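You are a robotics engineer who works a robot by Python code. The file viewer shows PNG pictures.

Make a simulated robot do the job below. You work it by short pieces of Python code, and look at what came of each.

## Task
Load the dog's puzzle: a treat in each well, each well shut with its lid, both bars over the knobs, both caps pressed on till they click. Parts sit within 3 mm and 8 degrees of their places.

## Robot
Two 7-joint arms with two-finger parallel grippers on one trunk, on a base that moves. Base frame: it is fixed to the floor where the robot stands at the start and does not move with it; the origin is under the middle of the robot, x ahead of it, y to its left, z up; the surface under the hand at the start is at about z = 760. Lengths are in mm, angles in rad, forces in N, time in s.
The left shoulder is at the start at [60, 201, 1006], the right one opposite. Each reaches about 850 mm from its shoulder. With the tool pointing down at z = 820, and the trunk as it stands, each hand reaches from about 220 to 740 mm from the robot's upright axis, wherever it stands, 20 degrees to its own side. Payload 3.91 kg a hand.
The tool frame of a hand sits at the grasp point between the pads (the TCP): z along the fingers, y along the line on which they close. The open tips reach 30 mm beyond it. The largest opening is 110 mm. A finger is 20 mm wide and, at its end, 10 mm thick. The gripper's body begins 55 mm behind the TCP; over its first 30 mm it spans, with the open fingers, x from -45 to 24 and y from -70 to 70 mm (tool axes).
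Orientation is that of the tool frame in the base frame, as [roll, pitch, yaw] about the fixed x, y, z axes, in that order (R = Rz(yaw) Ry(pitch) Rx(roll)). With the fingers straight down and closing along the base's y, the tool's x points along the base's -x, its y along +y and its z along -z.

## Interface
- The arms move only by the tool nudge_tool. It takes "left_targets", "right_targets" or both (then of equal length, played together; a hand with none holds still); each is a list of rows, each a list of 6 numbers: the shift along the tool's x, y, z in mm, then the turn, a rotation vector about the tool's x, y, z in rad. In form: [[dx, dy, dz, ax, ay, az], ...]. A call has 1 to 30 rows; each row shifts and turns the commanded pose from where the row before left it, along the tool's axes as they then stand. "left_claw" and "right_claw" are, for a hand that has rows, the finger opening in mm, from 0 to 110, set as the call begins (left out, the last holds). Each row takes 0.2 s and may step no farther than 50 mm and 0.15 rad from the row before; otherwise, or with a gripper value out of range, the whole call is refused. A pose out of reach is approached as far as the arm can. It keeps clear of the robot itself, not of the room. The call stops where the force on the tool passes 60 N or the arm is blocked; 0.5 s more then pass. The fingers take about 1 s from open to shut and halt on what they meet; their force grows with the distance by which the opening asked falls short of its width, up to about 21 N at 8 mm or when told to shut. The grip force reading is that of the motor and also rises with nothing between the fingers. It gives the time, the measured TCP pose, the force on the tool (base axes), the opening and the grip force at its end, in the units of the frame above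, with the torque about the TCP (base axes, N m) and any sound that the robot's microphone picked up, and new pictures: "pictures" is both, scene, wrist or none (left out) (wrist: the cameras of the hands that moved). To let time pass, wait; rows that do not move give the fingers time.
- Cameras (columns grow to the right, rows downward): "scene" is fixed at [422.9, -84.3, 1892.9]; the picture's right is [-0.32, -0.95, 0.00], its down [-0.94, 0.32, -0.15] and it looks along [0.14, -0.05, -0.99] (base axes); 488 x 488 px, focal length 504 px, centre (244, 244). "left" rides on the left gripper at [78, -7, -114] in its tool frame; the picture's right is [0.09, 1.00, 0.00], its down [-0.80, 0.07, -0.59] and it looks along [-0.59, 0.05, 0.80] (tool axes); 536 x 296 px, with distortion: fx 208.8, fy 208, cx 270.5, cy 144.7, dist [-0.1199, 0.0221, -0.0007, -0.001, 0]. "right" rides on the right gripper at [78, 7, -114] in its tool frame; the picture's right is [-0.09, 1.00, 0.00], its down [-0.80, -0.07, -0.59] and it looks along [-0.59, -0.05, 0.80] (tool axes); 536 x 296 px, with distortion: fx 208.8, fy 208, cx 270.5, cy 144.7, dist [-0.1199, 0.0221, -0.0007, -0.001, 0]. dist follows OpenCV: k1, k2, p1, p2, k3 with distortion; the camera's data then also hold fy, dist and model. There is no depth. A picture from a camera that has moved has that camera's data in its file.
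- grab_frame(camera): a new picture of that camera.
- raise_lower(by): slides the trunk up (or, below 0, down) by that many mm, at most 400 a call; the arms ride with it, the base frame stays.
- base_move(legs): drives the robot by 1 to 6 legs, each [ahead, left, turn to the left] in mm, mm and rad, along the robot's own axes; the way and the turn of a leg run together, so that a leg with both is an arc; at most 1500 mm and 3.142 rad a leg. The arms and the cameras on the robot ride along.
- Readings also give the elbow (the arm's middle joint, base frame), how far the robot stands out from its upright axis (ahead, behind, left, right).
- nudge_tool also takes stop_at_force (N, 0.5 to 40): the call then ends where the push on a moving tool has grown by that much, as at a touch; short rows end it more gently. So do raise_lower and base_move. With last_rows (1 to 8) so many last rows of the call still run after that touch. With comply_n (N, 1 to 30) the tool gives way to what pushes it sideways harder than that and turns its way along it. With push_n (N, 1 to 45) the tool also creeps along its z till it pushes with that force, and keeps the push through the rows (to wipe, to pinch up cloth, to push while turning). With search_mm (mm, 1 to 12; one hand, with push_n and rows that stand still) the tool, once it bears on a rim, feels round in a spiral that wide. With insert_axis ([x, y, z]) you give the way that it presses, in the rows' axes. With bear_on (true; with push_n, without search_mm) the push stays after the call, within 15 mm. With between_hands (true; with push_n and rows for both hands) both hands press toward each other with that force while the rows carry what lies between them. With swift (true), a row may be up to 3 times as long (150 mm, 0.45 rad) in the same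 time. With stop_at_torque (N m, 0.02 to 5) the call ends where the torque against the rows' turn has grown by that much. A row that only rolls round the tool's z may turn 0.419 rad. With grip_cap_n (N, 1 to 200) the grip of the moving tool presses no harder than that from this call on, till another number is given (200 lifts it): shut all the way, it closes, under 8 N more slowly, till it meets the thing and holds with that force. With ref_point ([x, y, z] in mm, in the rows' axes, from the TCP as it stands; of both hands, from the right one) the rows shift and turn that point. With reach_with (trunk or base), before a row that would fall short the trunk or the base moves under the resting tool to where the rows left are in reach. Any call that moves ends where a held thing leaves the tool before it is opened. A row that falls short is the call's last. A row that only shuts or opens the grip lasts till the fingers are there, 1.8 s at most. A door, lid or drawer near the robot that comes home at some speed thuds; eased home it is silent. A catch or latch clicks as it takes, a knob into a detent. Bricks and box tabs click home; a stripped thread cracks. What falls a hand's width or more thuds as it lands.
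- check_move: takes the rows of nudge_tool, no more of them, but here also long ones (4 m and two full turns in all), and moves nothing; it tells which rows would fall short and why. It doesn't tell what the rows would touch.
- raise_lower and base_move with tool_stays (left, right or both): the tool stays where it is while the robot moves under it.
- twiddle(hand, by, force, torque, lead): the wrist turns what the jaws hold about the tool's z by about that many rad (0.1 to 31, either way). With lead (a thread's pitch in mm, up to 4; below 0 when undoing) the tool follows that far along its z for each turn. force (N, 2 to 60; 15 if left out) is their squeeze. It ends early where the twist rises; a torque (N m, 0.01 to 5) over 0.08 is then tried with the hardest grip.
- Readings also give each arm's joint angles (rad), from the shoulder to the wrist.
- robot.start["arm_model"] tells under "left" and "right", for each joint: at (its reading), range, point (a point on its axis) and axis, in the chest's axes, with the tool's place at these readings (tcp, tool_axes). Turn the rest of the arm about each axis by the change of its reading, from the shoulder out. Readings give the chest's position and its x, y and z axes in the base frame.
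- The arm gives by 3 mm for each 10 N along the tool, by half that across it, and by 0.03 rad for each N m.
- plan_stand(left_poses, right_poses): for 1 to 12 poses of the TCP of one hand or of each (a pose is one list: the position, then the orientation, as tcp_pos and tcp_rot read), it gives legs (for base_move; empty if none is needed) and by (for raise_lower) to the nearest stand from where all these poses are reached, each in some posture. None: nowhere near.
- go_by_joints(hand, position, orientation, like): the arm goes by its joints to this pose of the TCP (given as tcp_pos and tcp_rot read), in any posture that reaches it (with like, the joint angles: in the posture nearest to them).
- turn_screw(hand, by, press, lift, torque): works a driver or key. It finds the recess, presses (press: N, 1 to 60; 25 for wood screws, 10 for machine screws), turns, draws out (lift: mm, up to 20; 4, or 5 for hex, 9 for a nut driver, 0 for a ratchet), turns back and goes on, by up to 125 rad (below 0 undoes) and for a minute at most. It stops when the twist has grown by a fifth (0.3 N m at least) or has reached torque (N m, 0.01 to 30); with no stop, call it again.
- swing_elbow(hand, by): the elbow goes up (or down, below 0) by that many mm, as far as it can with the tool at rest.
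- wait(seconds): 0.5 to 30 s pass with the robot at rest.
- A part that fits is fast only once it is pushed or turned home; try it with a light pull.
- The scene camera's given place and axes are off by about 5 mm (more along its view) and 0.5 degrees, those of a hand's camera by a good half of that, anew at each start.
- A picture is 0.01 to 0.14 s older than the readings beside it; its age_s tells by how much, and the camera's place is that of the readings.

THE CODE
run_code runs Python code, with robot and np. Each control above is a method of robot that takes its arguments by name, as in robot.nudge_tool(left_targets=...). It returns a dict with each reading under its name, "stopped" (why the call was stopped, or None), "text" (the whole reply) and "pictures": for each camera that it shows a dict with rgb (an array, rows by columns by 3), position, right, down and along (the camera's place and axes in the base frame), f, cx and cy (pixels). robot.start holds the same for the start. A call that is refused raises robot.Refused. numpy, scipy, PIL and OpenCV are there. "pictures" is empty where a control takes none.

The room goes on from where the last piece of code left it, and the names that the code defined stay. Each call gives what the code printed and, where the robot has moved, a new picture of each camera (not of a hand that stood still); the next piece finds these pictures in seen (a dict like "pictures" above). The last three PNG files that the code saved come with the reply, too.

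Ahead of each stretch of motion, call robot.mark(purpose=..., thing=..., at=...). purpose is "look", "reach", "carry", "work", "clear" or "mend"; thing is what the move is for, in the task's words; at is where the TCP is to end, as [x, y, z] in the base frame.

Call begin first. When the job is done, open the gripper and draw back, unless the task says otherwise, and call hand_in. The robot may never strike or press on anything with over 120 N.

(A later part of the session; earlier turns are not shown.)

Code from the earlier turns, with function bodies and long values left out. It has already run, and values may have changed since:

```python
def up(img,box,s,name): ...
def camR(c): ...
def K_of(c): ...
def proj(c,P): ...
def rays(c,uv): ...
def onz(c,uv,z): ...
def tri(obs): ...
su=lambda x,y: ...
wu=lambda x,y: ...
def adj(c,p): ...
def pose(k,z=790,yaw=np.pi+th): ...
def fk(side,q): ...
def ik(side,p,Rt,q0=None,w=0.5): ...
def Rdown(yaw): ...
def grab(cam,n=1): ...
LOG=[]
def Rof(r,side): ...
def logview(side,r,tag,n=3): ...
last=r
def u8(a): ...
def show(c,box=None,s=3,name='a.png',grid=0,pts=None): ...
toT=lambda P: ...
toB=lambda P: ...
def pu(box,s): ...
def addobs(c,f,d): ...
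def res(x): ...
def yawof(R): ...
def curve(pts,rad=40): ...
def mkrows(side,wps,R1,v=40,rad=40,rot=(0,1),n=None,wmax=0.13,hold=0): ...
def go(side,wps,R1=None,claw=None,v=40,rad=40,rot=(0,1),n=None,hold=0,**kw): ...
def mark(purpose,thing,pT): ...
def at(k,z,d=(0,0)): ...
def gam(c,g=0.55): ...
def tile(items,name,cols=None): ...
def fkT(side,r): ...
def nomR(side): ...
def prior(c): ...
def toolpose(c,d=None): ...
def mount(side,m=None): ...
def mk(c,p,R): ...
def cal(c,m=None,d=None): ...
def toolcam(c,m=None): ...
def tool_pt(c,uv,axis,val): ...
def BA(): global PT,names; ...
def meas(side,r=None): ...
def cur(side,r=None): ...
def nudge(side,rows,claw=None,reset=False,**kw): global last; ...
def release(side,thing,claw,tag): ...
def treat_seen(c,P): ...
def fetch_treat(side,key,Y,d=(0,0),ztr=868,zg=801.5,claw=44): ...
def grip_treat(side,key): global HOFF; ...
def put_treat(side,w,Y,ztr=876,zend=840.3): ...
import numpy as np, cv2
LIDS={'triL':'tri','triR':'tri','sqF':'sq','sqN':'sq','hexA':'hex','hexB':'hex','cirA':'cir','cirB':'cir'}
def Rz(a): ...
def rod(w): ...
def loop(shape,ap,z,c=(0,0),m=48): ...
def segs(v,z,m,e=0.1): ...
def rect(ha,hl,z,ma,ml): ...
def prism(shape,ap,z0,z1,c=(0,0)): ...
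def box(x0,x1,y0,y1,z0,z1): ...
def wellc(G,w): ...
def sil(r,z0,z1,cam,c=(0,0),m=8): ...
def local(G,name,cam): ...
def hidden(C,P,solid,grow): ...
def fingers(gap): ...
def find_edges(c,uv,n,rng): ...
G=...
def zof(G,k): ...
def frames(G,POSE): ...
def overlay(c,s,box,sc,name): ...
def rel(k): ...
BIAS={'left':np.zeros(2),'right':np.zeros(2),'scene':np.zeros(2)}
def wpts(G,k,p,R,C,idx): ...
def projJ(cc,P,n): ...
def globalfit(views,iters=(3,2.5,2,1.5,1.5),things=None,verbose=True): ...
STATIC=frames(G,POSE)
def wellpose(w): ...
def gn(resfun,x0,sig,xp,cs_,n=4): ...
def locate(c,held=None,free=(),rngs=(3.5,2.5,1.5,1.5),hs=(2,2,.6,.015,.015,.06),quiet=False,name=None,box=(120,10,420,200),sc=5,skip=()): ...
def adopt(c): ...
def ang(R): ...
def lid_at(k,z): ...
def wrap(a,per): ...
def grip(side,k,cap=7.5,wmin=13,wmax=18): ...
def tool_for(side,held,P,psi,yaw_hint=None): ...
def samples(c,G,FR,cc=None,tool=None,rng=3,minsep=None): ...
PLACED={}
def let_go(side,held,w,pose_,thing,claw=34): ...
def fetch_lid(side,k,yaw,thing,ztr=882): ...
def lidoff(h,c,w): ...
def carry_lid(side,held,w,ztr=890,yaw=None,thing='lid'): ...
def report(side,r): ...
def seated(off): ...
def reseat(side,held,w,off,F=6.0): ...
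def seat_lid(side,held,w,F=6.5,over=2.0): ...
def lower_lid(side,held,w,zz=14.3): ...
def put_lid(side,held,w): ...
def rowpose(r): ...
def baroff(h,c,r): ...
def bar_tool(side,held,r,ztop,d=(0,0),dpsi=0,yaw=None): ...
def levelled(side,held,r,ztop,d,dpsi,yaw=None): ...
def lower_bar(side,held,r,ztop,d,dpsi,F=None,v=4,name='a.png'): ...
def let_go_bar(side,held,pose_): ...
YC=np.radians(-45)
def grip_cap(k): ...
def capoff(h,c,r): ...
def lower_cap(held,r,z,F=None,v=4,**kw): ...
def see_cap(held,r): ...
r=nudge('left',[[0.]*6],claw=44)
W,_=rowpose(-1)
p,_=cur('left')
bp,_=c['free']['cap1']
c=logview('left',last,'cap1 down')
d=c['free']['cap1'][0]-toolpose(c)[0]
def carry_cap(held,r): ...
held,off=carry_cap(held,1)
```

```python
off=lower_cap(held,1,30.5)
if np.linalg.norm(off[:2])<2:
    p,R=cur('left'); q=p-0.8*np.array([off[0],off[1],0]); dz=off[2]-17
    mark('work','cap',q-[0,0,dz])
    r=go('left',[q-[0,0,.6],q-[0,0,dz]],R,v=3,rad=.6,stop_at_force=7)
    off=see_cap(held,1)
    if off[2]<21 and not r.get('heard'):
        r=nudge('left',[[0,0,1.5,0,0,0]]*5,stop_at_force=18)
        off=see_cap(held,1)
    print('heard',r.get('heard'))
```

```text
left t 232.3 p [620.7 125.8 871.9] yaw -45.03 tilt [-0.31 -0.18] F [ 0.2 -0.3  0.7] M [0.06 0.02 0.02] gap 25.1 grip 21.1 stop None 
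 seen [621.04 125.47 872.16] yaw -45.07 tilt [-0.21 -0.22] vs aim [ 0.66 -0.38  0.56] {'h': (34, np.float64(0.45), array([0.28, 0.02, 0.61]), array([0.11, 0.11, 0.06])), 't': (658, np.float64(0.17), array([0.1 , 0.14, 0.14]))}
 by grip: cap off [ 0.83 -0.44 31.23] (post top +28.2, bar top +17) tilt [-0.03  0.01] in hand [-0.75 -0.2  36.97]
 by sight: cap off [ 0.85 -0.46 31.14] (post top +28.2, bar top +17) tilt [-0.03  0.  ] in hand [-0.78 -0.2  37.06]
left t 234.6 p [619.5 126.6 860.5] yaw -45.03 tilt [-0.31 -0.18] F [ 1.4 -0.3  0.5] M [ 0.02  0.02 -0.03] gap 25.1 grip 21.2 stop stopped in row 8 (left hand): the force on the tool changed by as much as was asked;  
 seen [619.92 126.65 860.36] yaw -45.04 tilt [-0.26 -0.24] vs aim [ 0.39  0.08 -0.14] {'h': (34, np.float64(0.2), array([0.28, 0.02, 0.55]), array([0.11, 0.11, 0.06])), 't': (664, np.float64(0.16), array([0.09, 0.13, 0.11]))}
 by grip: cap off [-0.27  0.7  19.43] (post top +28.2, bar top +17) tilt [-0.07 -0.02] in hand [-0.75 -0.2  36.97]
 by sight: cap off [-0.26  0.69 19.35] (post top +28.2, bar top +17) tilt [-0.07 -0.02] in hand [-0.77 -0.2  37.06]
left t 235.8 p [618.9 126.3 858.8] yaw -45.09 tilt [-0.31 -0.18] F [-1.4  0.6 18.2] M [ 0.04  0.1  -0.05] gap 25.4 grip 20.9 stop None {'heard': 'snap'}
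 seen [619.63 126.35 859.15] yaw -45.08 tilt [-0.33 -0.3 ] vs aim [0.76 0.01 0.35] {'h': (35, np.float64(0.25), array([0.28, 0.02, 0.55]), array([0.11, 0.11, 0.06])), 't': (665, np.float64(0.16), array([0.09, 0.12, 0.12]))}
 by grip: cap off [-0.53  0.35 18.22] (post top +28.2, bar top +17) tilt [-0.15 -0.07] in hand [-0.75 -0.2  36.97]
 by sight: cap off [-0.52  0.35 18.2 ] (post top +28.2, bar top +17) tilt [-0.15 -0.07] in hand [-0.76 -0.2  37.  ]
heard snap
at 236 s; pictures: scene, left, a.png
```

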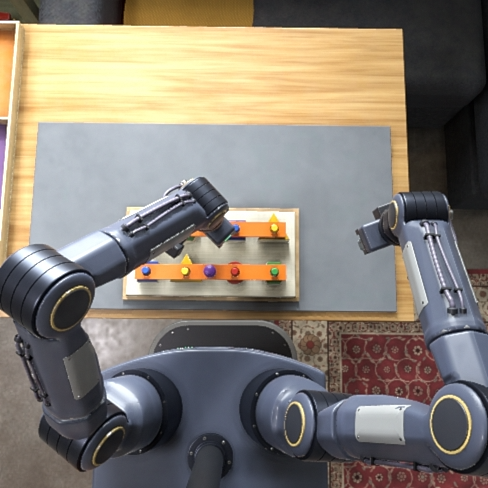

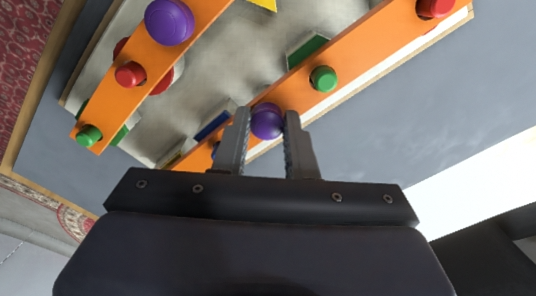

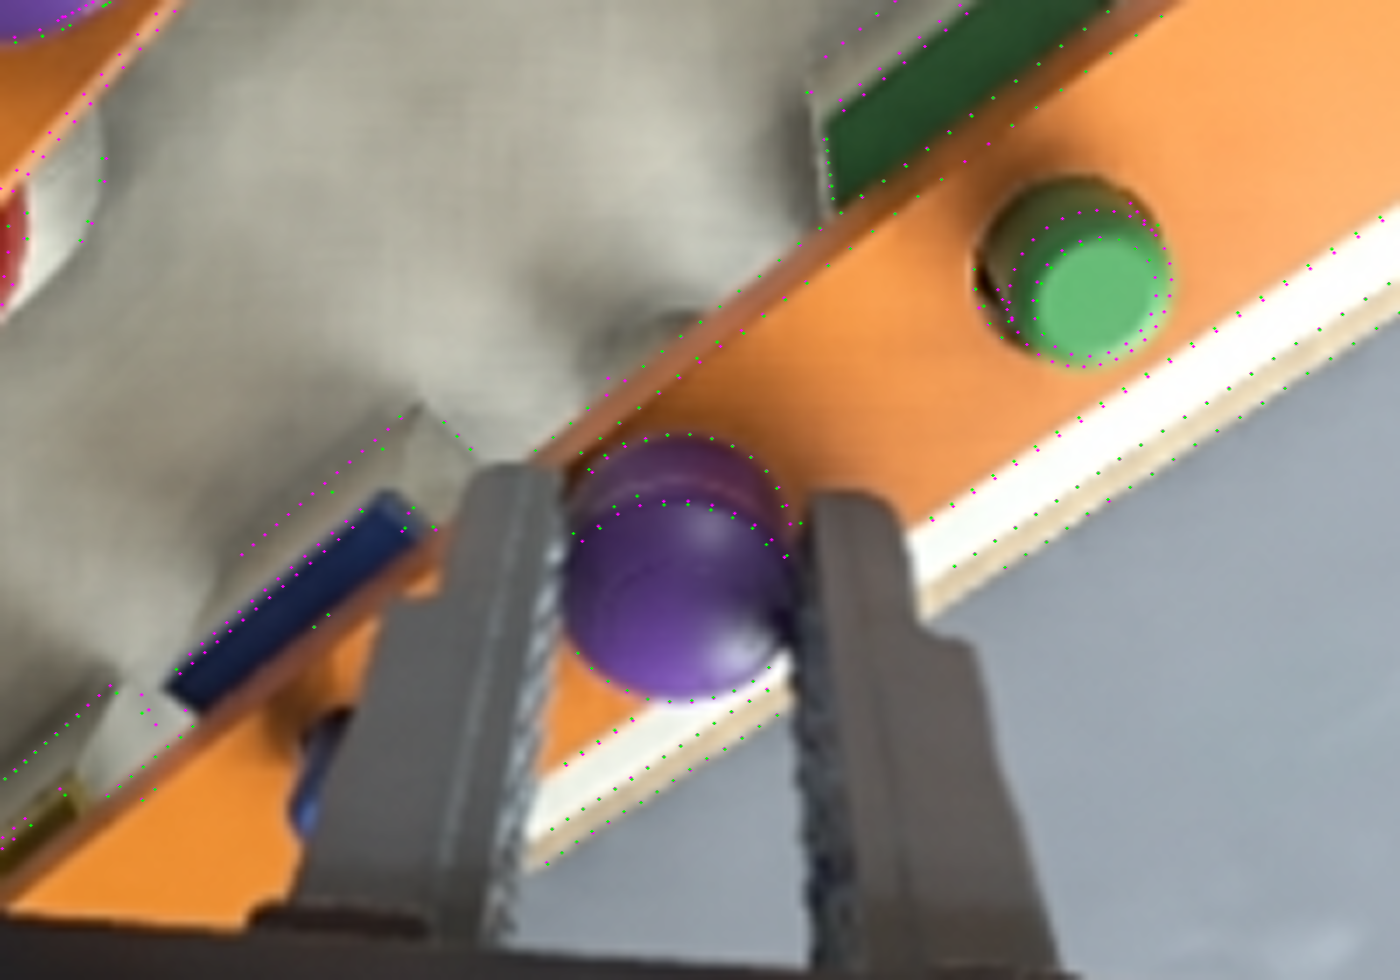

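```python
r=nudge('left',[[0,0,-1.7,0,0,0]]*3,reset=True)
fz=r['left_contact_force'][2]
r=nudge('left',[[0,0,-0.5,0,0,0]]*7,stop_at_force=float(np.clip(fz+2.8,2.5,7)))
print(r['stopped'],r.get('heard'))
off=see_cap(held,1)
```

```text
left t 236.6 p [618.9 126.3 858.5] yaw -45.09 tilt [-0.39 -0.26] F [ 0.5 -2.6  2. ] M [-0.04 -0.03 -0.03] gap 25.2 grip 21.1 stop None 
left t 238.6 p [618.9 126.3 858.5] yaw -45.09 tilt [-0.22 -0.27] F [ 1.5 -3.1 -1.2] M [ 0.01 -0.1  -0.02] gap 25.2 grip 21.2 stop stopped in row 7 (left hand): the force on the tool changed by as much as was asked;  
stopped in row 7 (left hand): the force on the tool changed by as much as was asked; the commanded pose now lies on the row's line, as far along as the tool got None
 seen [619.65 126.29 858.78] yaw -45.12 tilt [-0.23 -0.39] vs aim [ 0.77 -0.05  0.28] {'h': (33, np.float64(0.16), array([0.28, 0.02, 0.56]), array([0.11, 0.11, 0.06])), 't': (661, np.float64(0.17), array([0.09, 0.13, 0.12]))}
 by grip: cap off [-0.45  0.36 17.85] (post top +28.2, bar top +17) tilt [-0.05 -0.17] in hand [-0.75 -0.2  36.97]
 by sight: cap off [-0.43  0.34 18.16] (post top +28.2, bar top +17) tilt [-0.05 -0.17] in hand [-0.78 -0.2  36.67]
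at 239 s; pictures: scene, a.png
```

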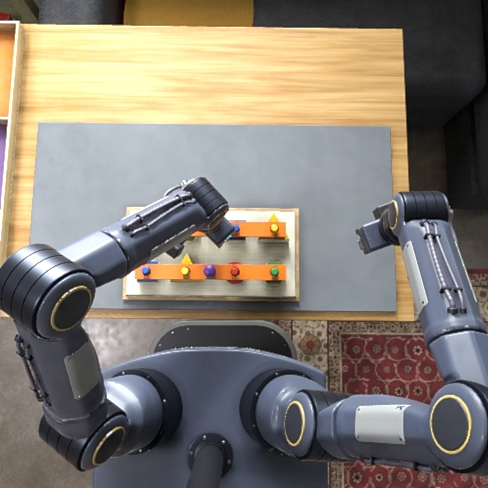

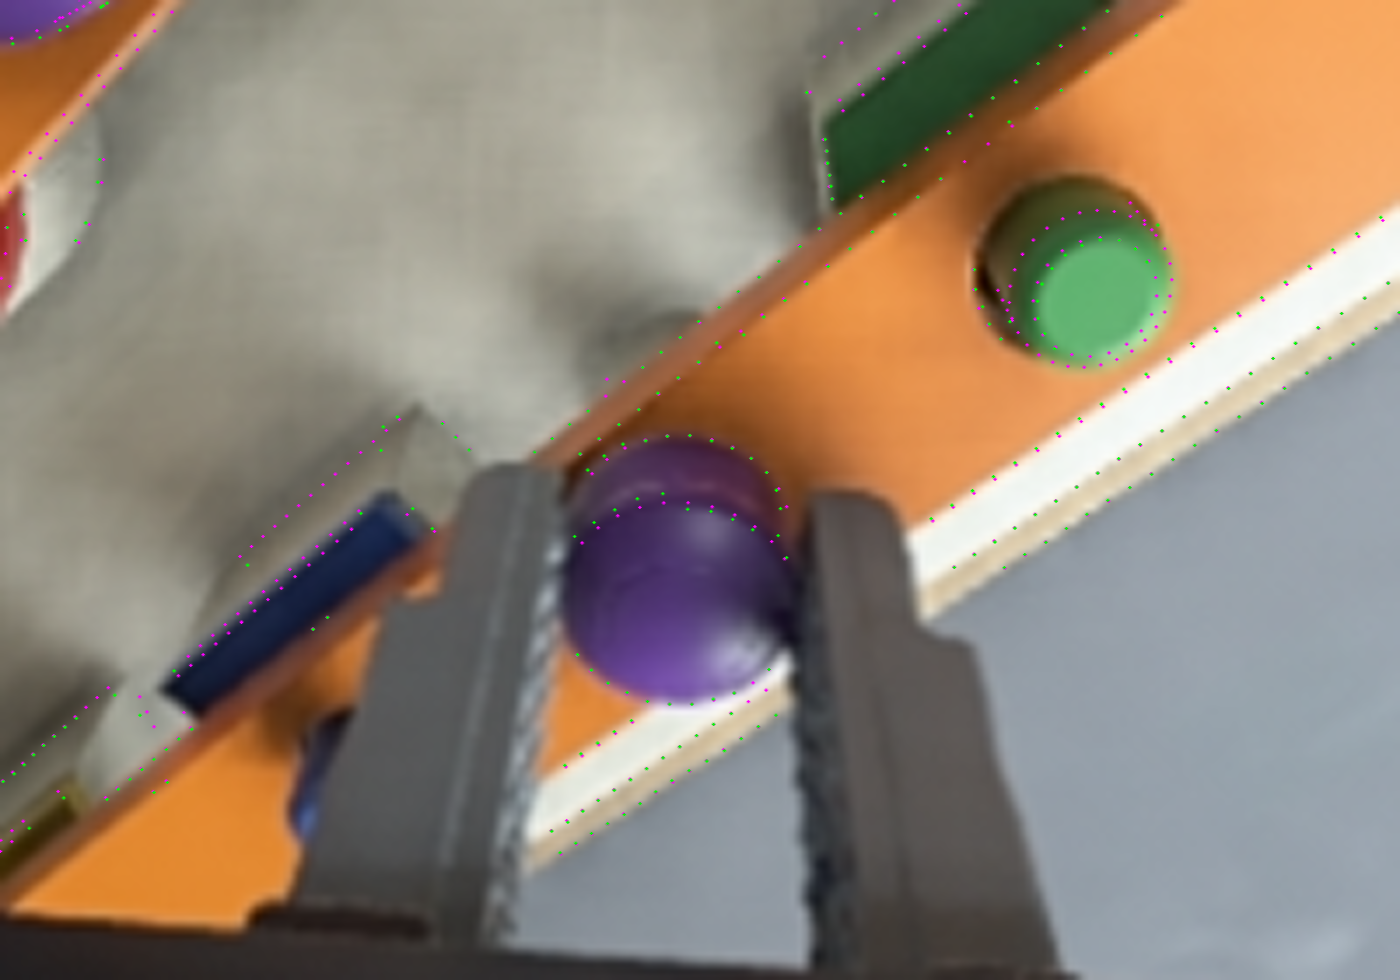

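```python
mark('clear','cap',cur('left')[0]); r=nudge('left',[[0.]*6],claw=46); print(r.get('heard'))
W,_=rowpose(1); STATIC['cap1']=(W+[-.3,.2,17.8],np.eye(3))
c=logview('left',last,'cap1 rel'); locate(c,free=['cap1']); adopt(c)
p,_=cur('left'); park=np.array([560,400,965.]); mark('clear','cap',park)
r=go('left',[[p[0],p[1],925],park],np.radians(-35),rad=45,rot=(0.15,1)); print(r.get('heard'))
cl=logview('left',last,'end'); cr=logview('right',last,'end')
things=[k for k in STATIC if k!='board']
for v in (cl,cr): locate(v,quiet=True)
views=[v for v in LOG if v['tag'] in ('end','cap1 rel')]
for k in things:
    A_=[]
    for v in views:
        s=samples(v,G,STATIC,rng=2); h=s['own']==k
        if h.sum()>5: A_.append((cal(v),(s['P'][h]-STATIC[k][0])@STATIC[k][1],s['q'][h],s['n'][h],s['w'][h],s['bias'][h]@BIAS[v['side']]))
    if not A_: print(k,'not seen'); continue
    p,R=STATIC[k]
    rf=lambda x:(np.concatenate([((proj(cc,Pl@(rod(x[3:])@R).T+p+x[:3])-q)*n).sum(1)+b for cc,Pl,q,n,w,b in A_]),np.concatenate([a[4] for a in A_]))
    x,sd,mad=gn(rf,np.zeros(6),[1.5,1.5,1.5,.03,.03,.03],np.zeros(6),.4,5)
    W=wellpose(PLACED[k])[0] if k in LIDS else rowpose(1 if k in('barF','cap1') else -1)[0]
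    print(k,'off',np.round(p+x[:3]-W,1),'turn',np.round(np.degrees(x[3:]),1),'sd',np.round(sd[:3],1),'mad',round(mad,2))
show(grab('scene',3),(100,190,320,315),7,'a.png'); show(gam(cl,.85),(0,0,280,230),6,'b.png'); show(gam(cr,.85),(320,0,536,220),6,'c.png')
```

```text
left t 239.3 p [619.3 127.8 858.8] yaw -44.63 tilt [-0.23 -0.18] F [ 0.2 -0.7  0. ] M [-0.02 -0.02 -0.02] gap 46.0 grip 0.0 stop None {'left_mean force': [-0.33, -1.75, 0.07]}
None
 seen [619.4  127.63 858.5 ] yaw -44.63 tilt [-0.24 -0.35] vs aim [-0.25  1.34 -0.27] {'t': (654, np.float64(0.16), array([0.09, 0.13, 0.11])), 'cap1': (49, np.float64(0.36), array([-0.15,  0.09,  0.39]), array([0.22, 0.04, 0.  ]))}
left t 242.1 p [562.1 399.9 965.1] yaw -35.18 tilt [0.16 0.17] F [-0.3  0.1  0.5] M [-0.02 -0.02 -0.02] gap 46.0 grip 0.1 stop None 
None
triL off [-0.8  0.   5.1] turn [ 0.3 -0.1  0.1] sd [0.2 0.7 0.7] mad 0.17
sqF off [ 0.1 -0.3  5.3] turn [-0.1 -0.2 -0.6] sd [0.4 1.1 1.2] mad 0.23
hexA off [-0.6  0.3  5.2] turn [-0.4  0.4  0.2] sd [0.8 0.5 1.4] mad 0.08
cirA off [ 0.6 -0.3  5.1] turn [-0.3  0.  -0. ] sd [0.7 0.8 1.1] mad 0.15
triR not seen
sqN not seen
cirB off [-0.4  0.1  5.2] turn [ 0.4  0.4 -0. ] sd [0.2 0.4 0.4] mad 0.16
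hexB off [ 0.1 -0.6  5.1] turn [0.  0.6 0.3] sd [0.2 0.6 0.3] mad 0.18
barF off [ 1.  -0.4 16.5] turn [-0.1  1.  -0.1] sd [0.2 0.2 0.4] mad 0.16
barL off [-0.  -0.8 17. ] turn [-0.  -0.4  0. ] sd [0.1 0.2 0.2] mad 0.13
cap2 off [ 0.1  0.  17.6] turn [ 0.3 -0.2  0. ] sd [0.2 0.3 0.3] mad 0.23
cap1 off [-0.3  0.1 17.8] turn [0.5 0.3 0. ] sd [0.4 0.3 0.4] mad 0.2
at 242 s; pictures: scene, left, a.png, b.png, c.png
```

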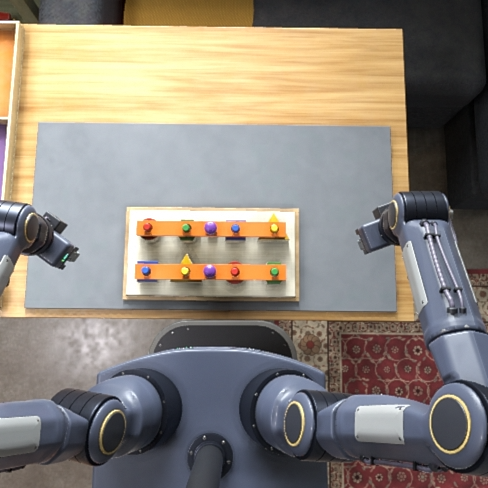

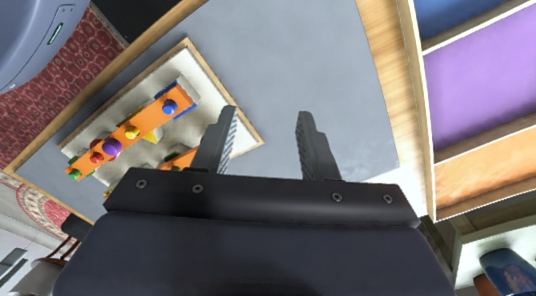

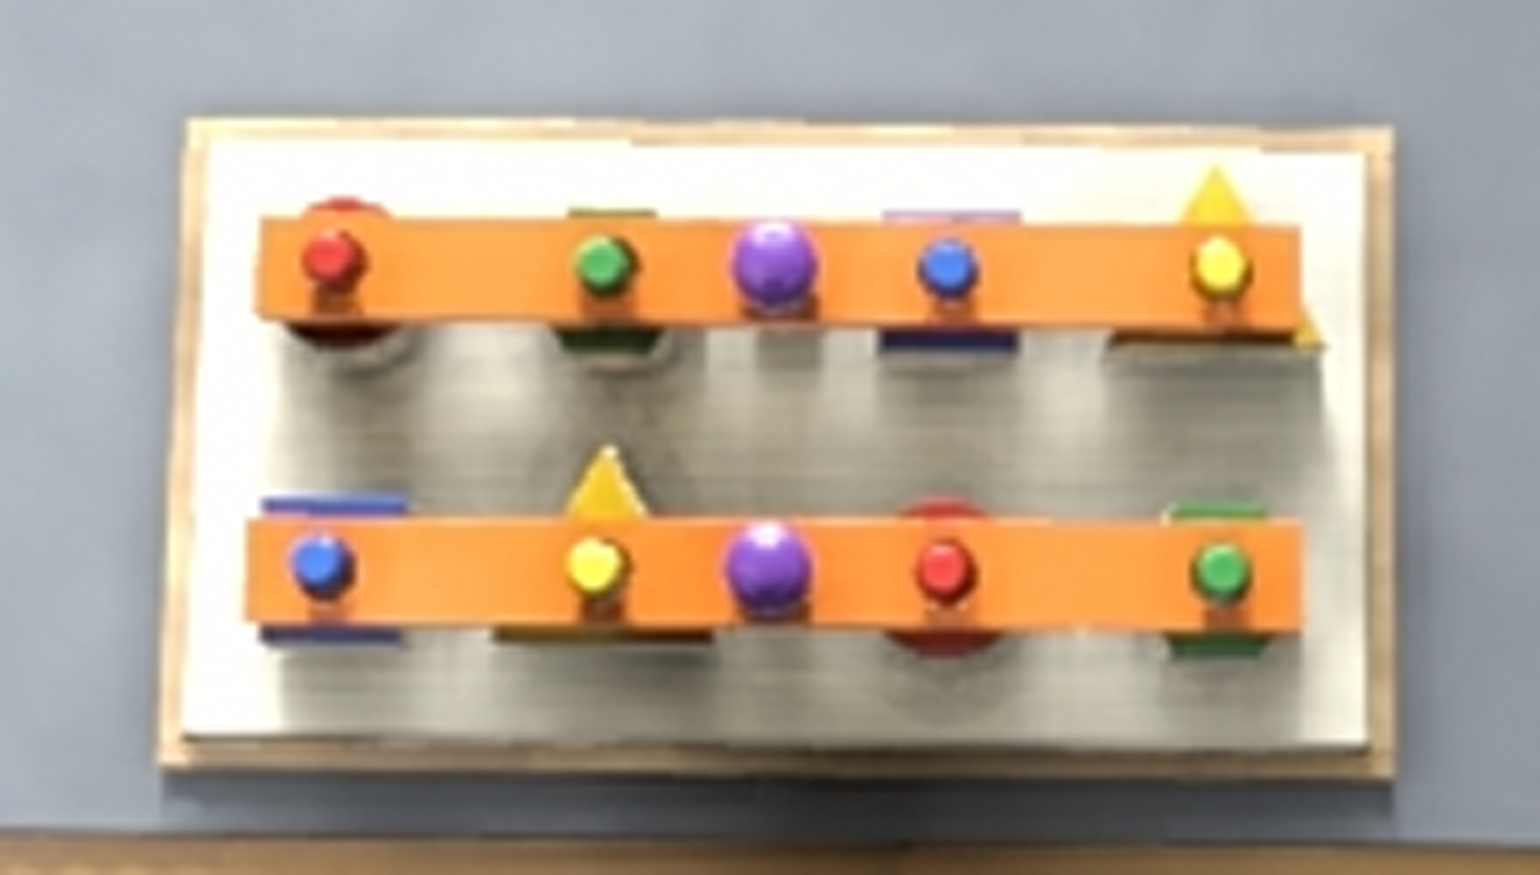

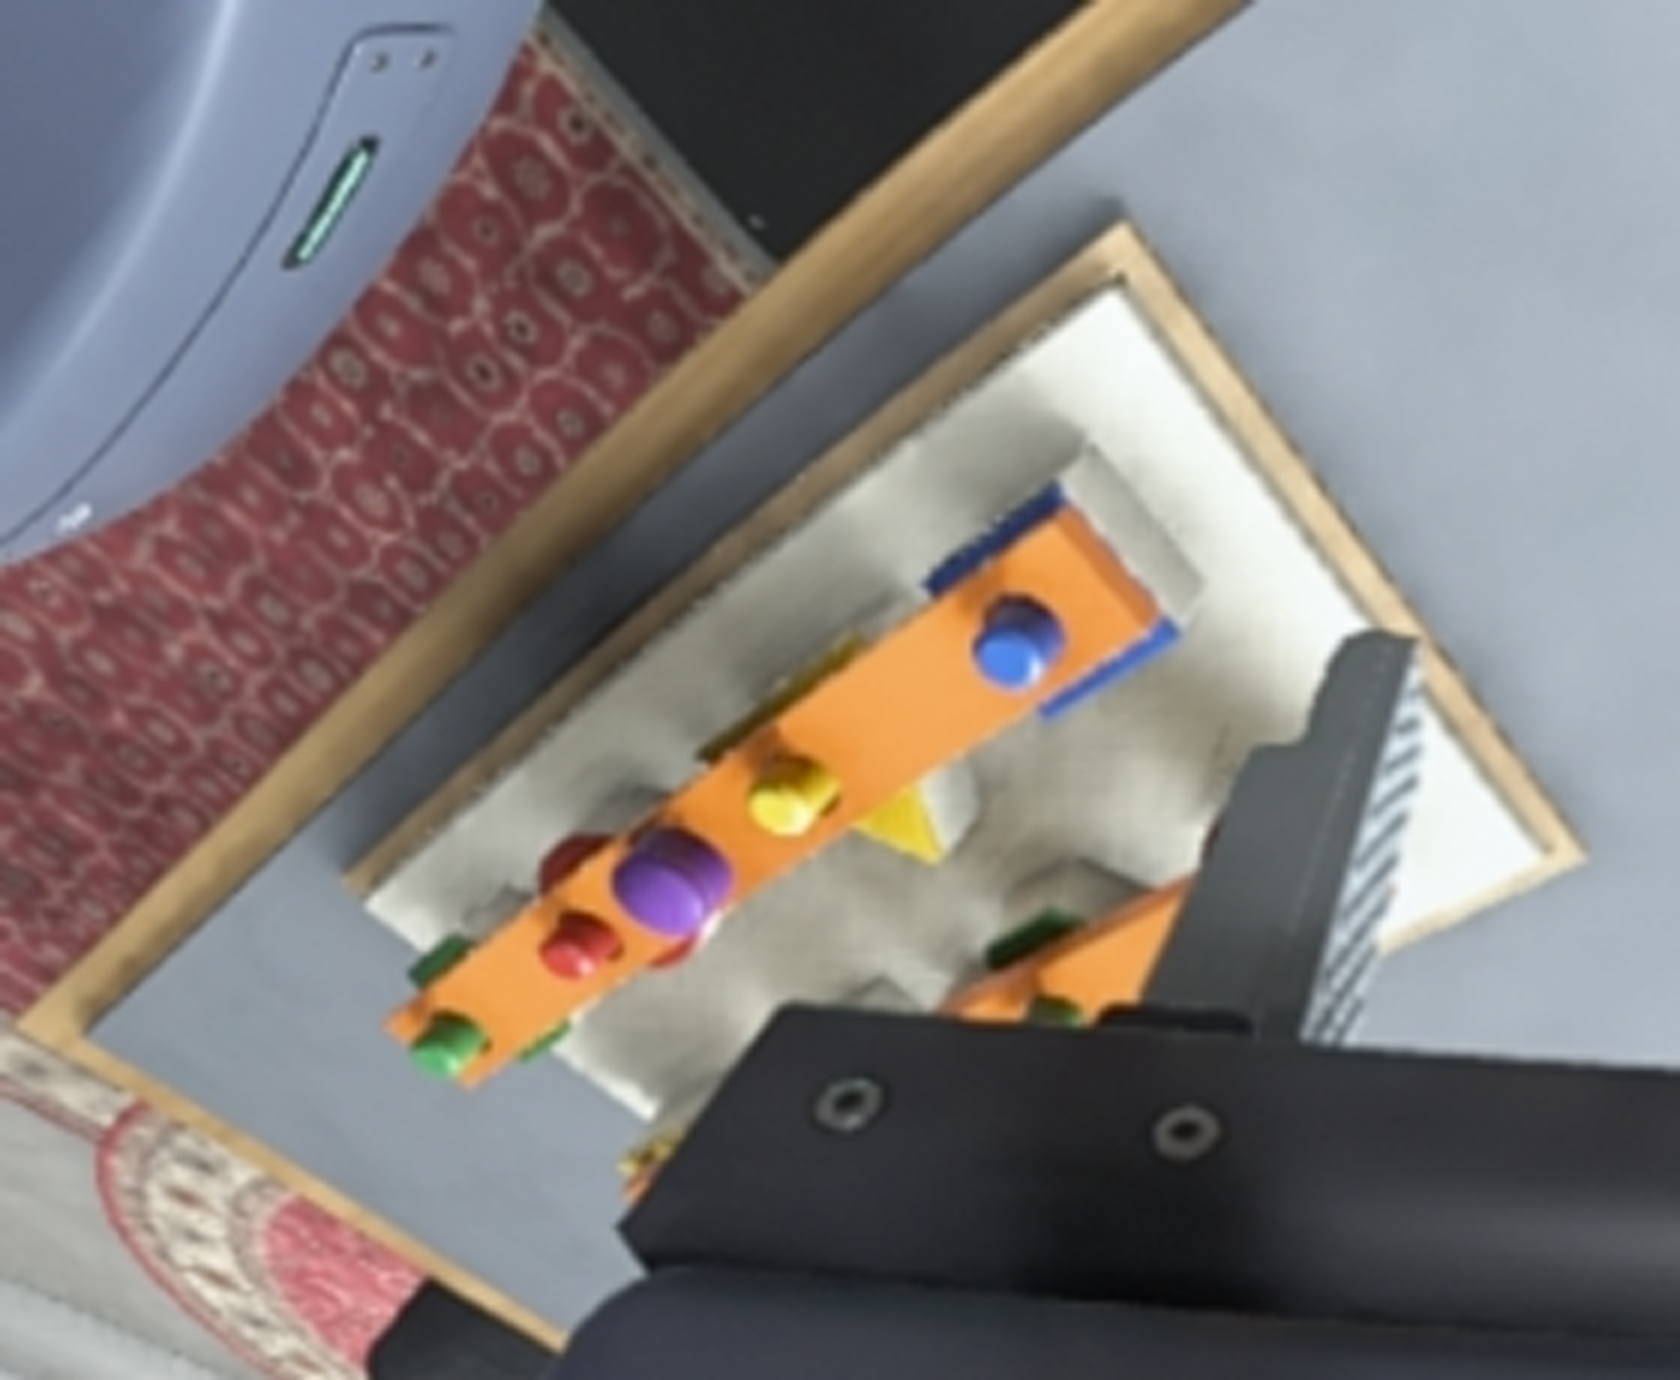

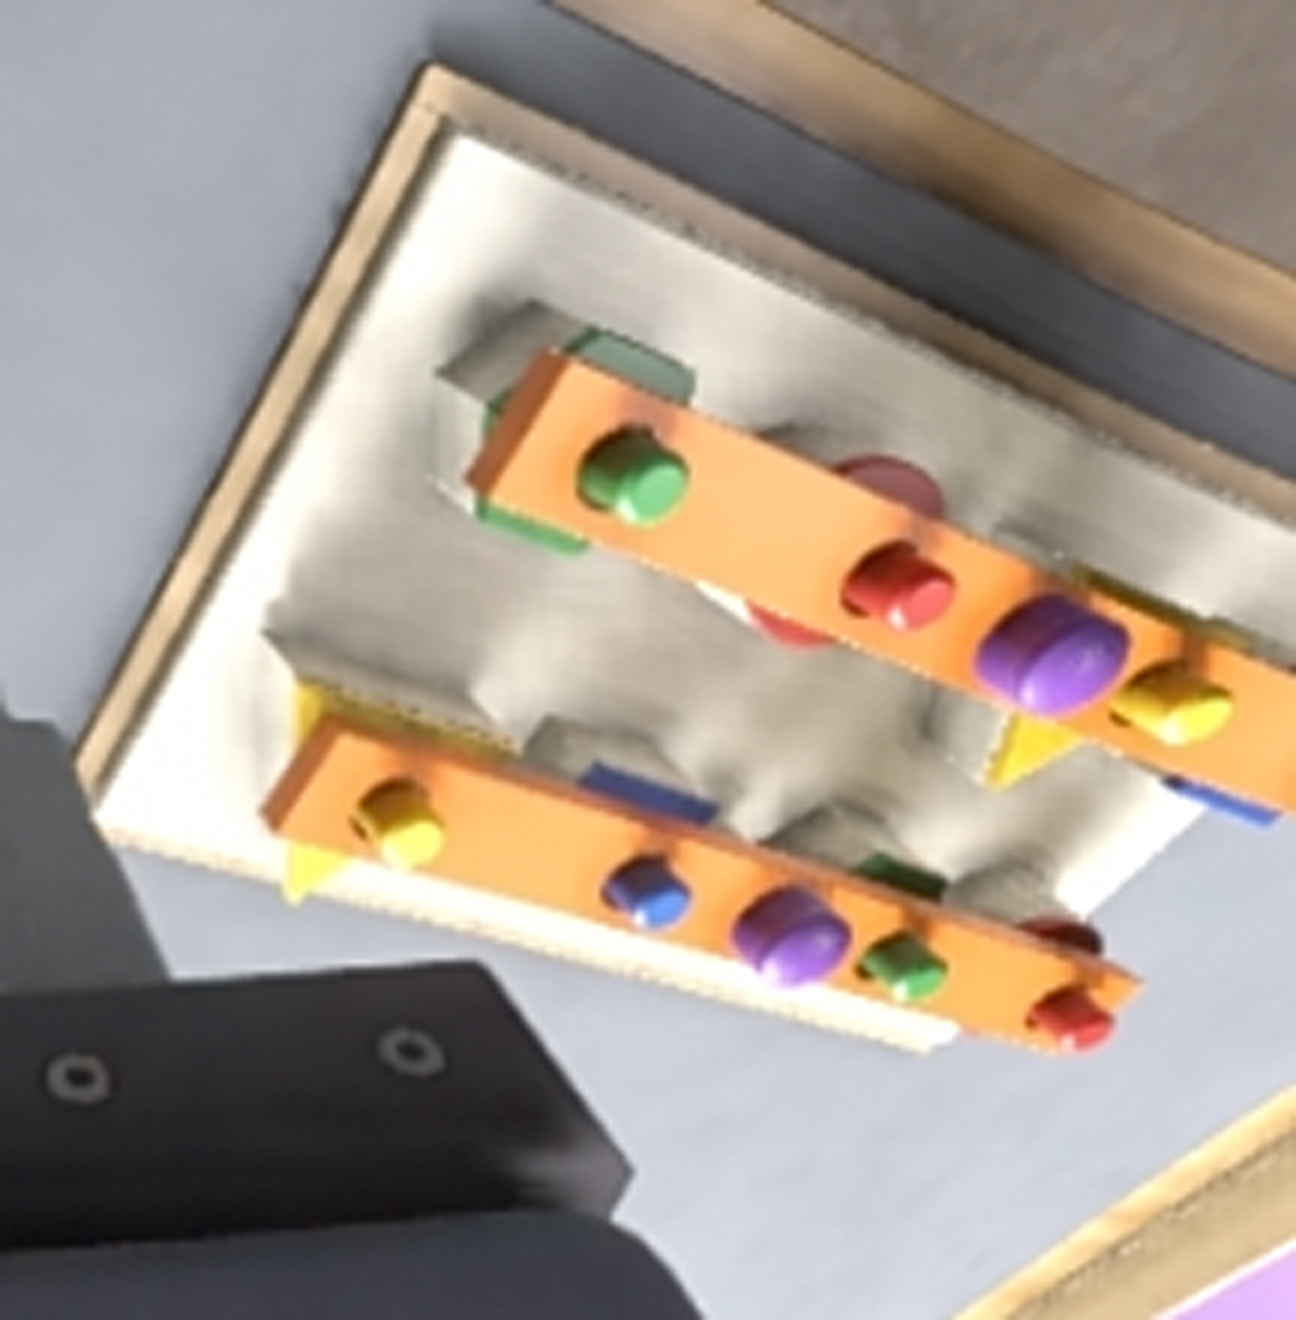

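Request:
hand_in()

```text
Handed in.
```

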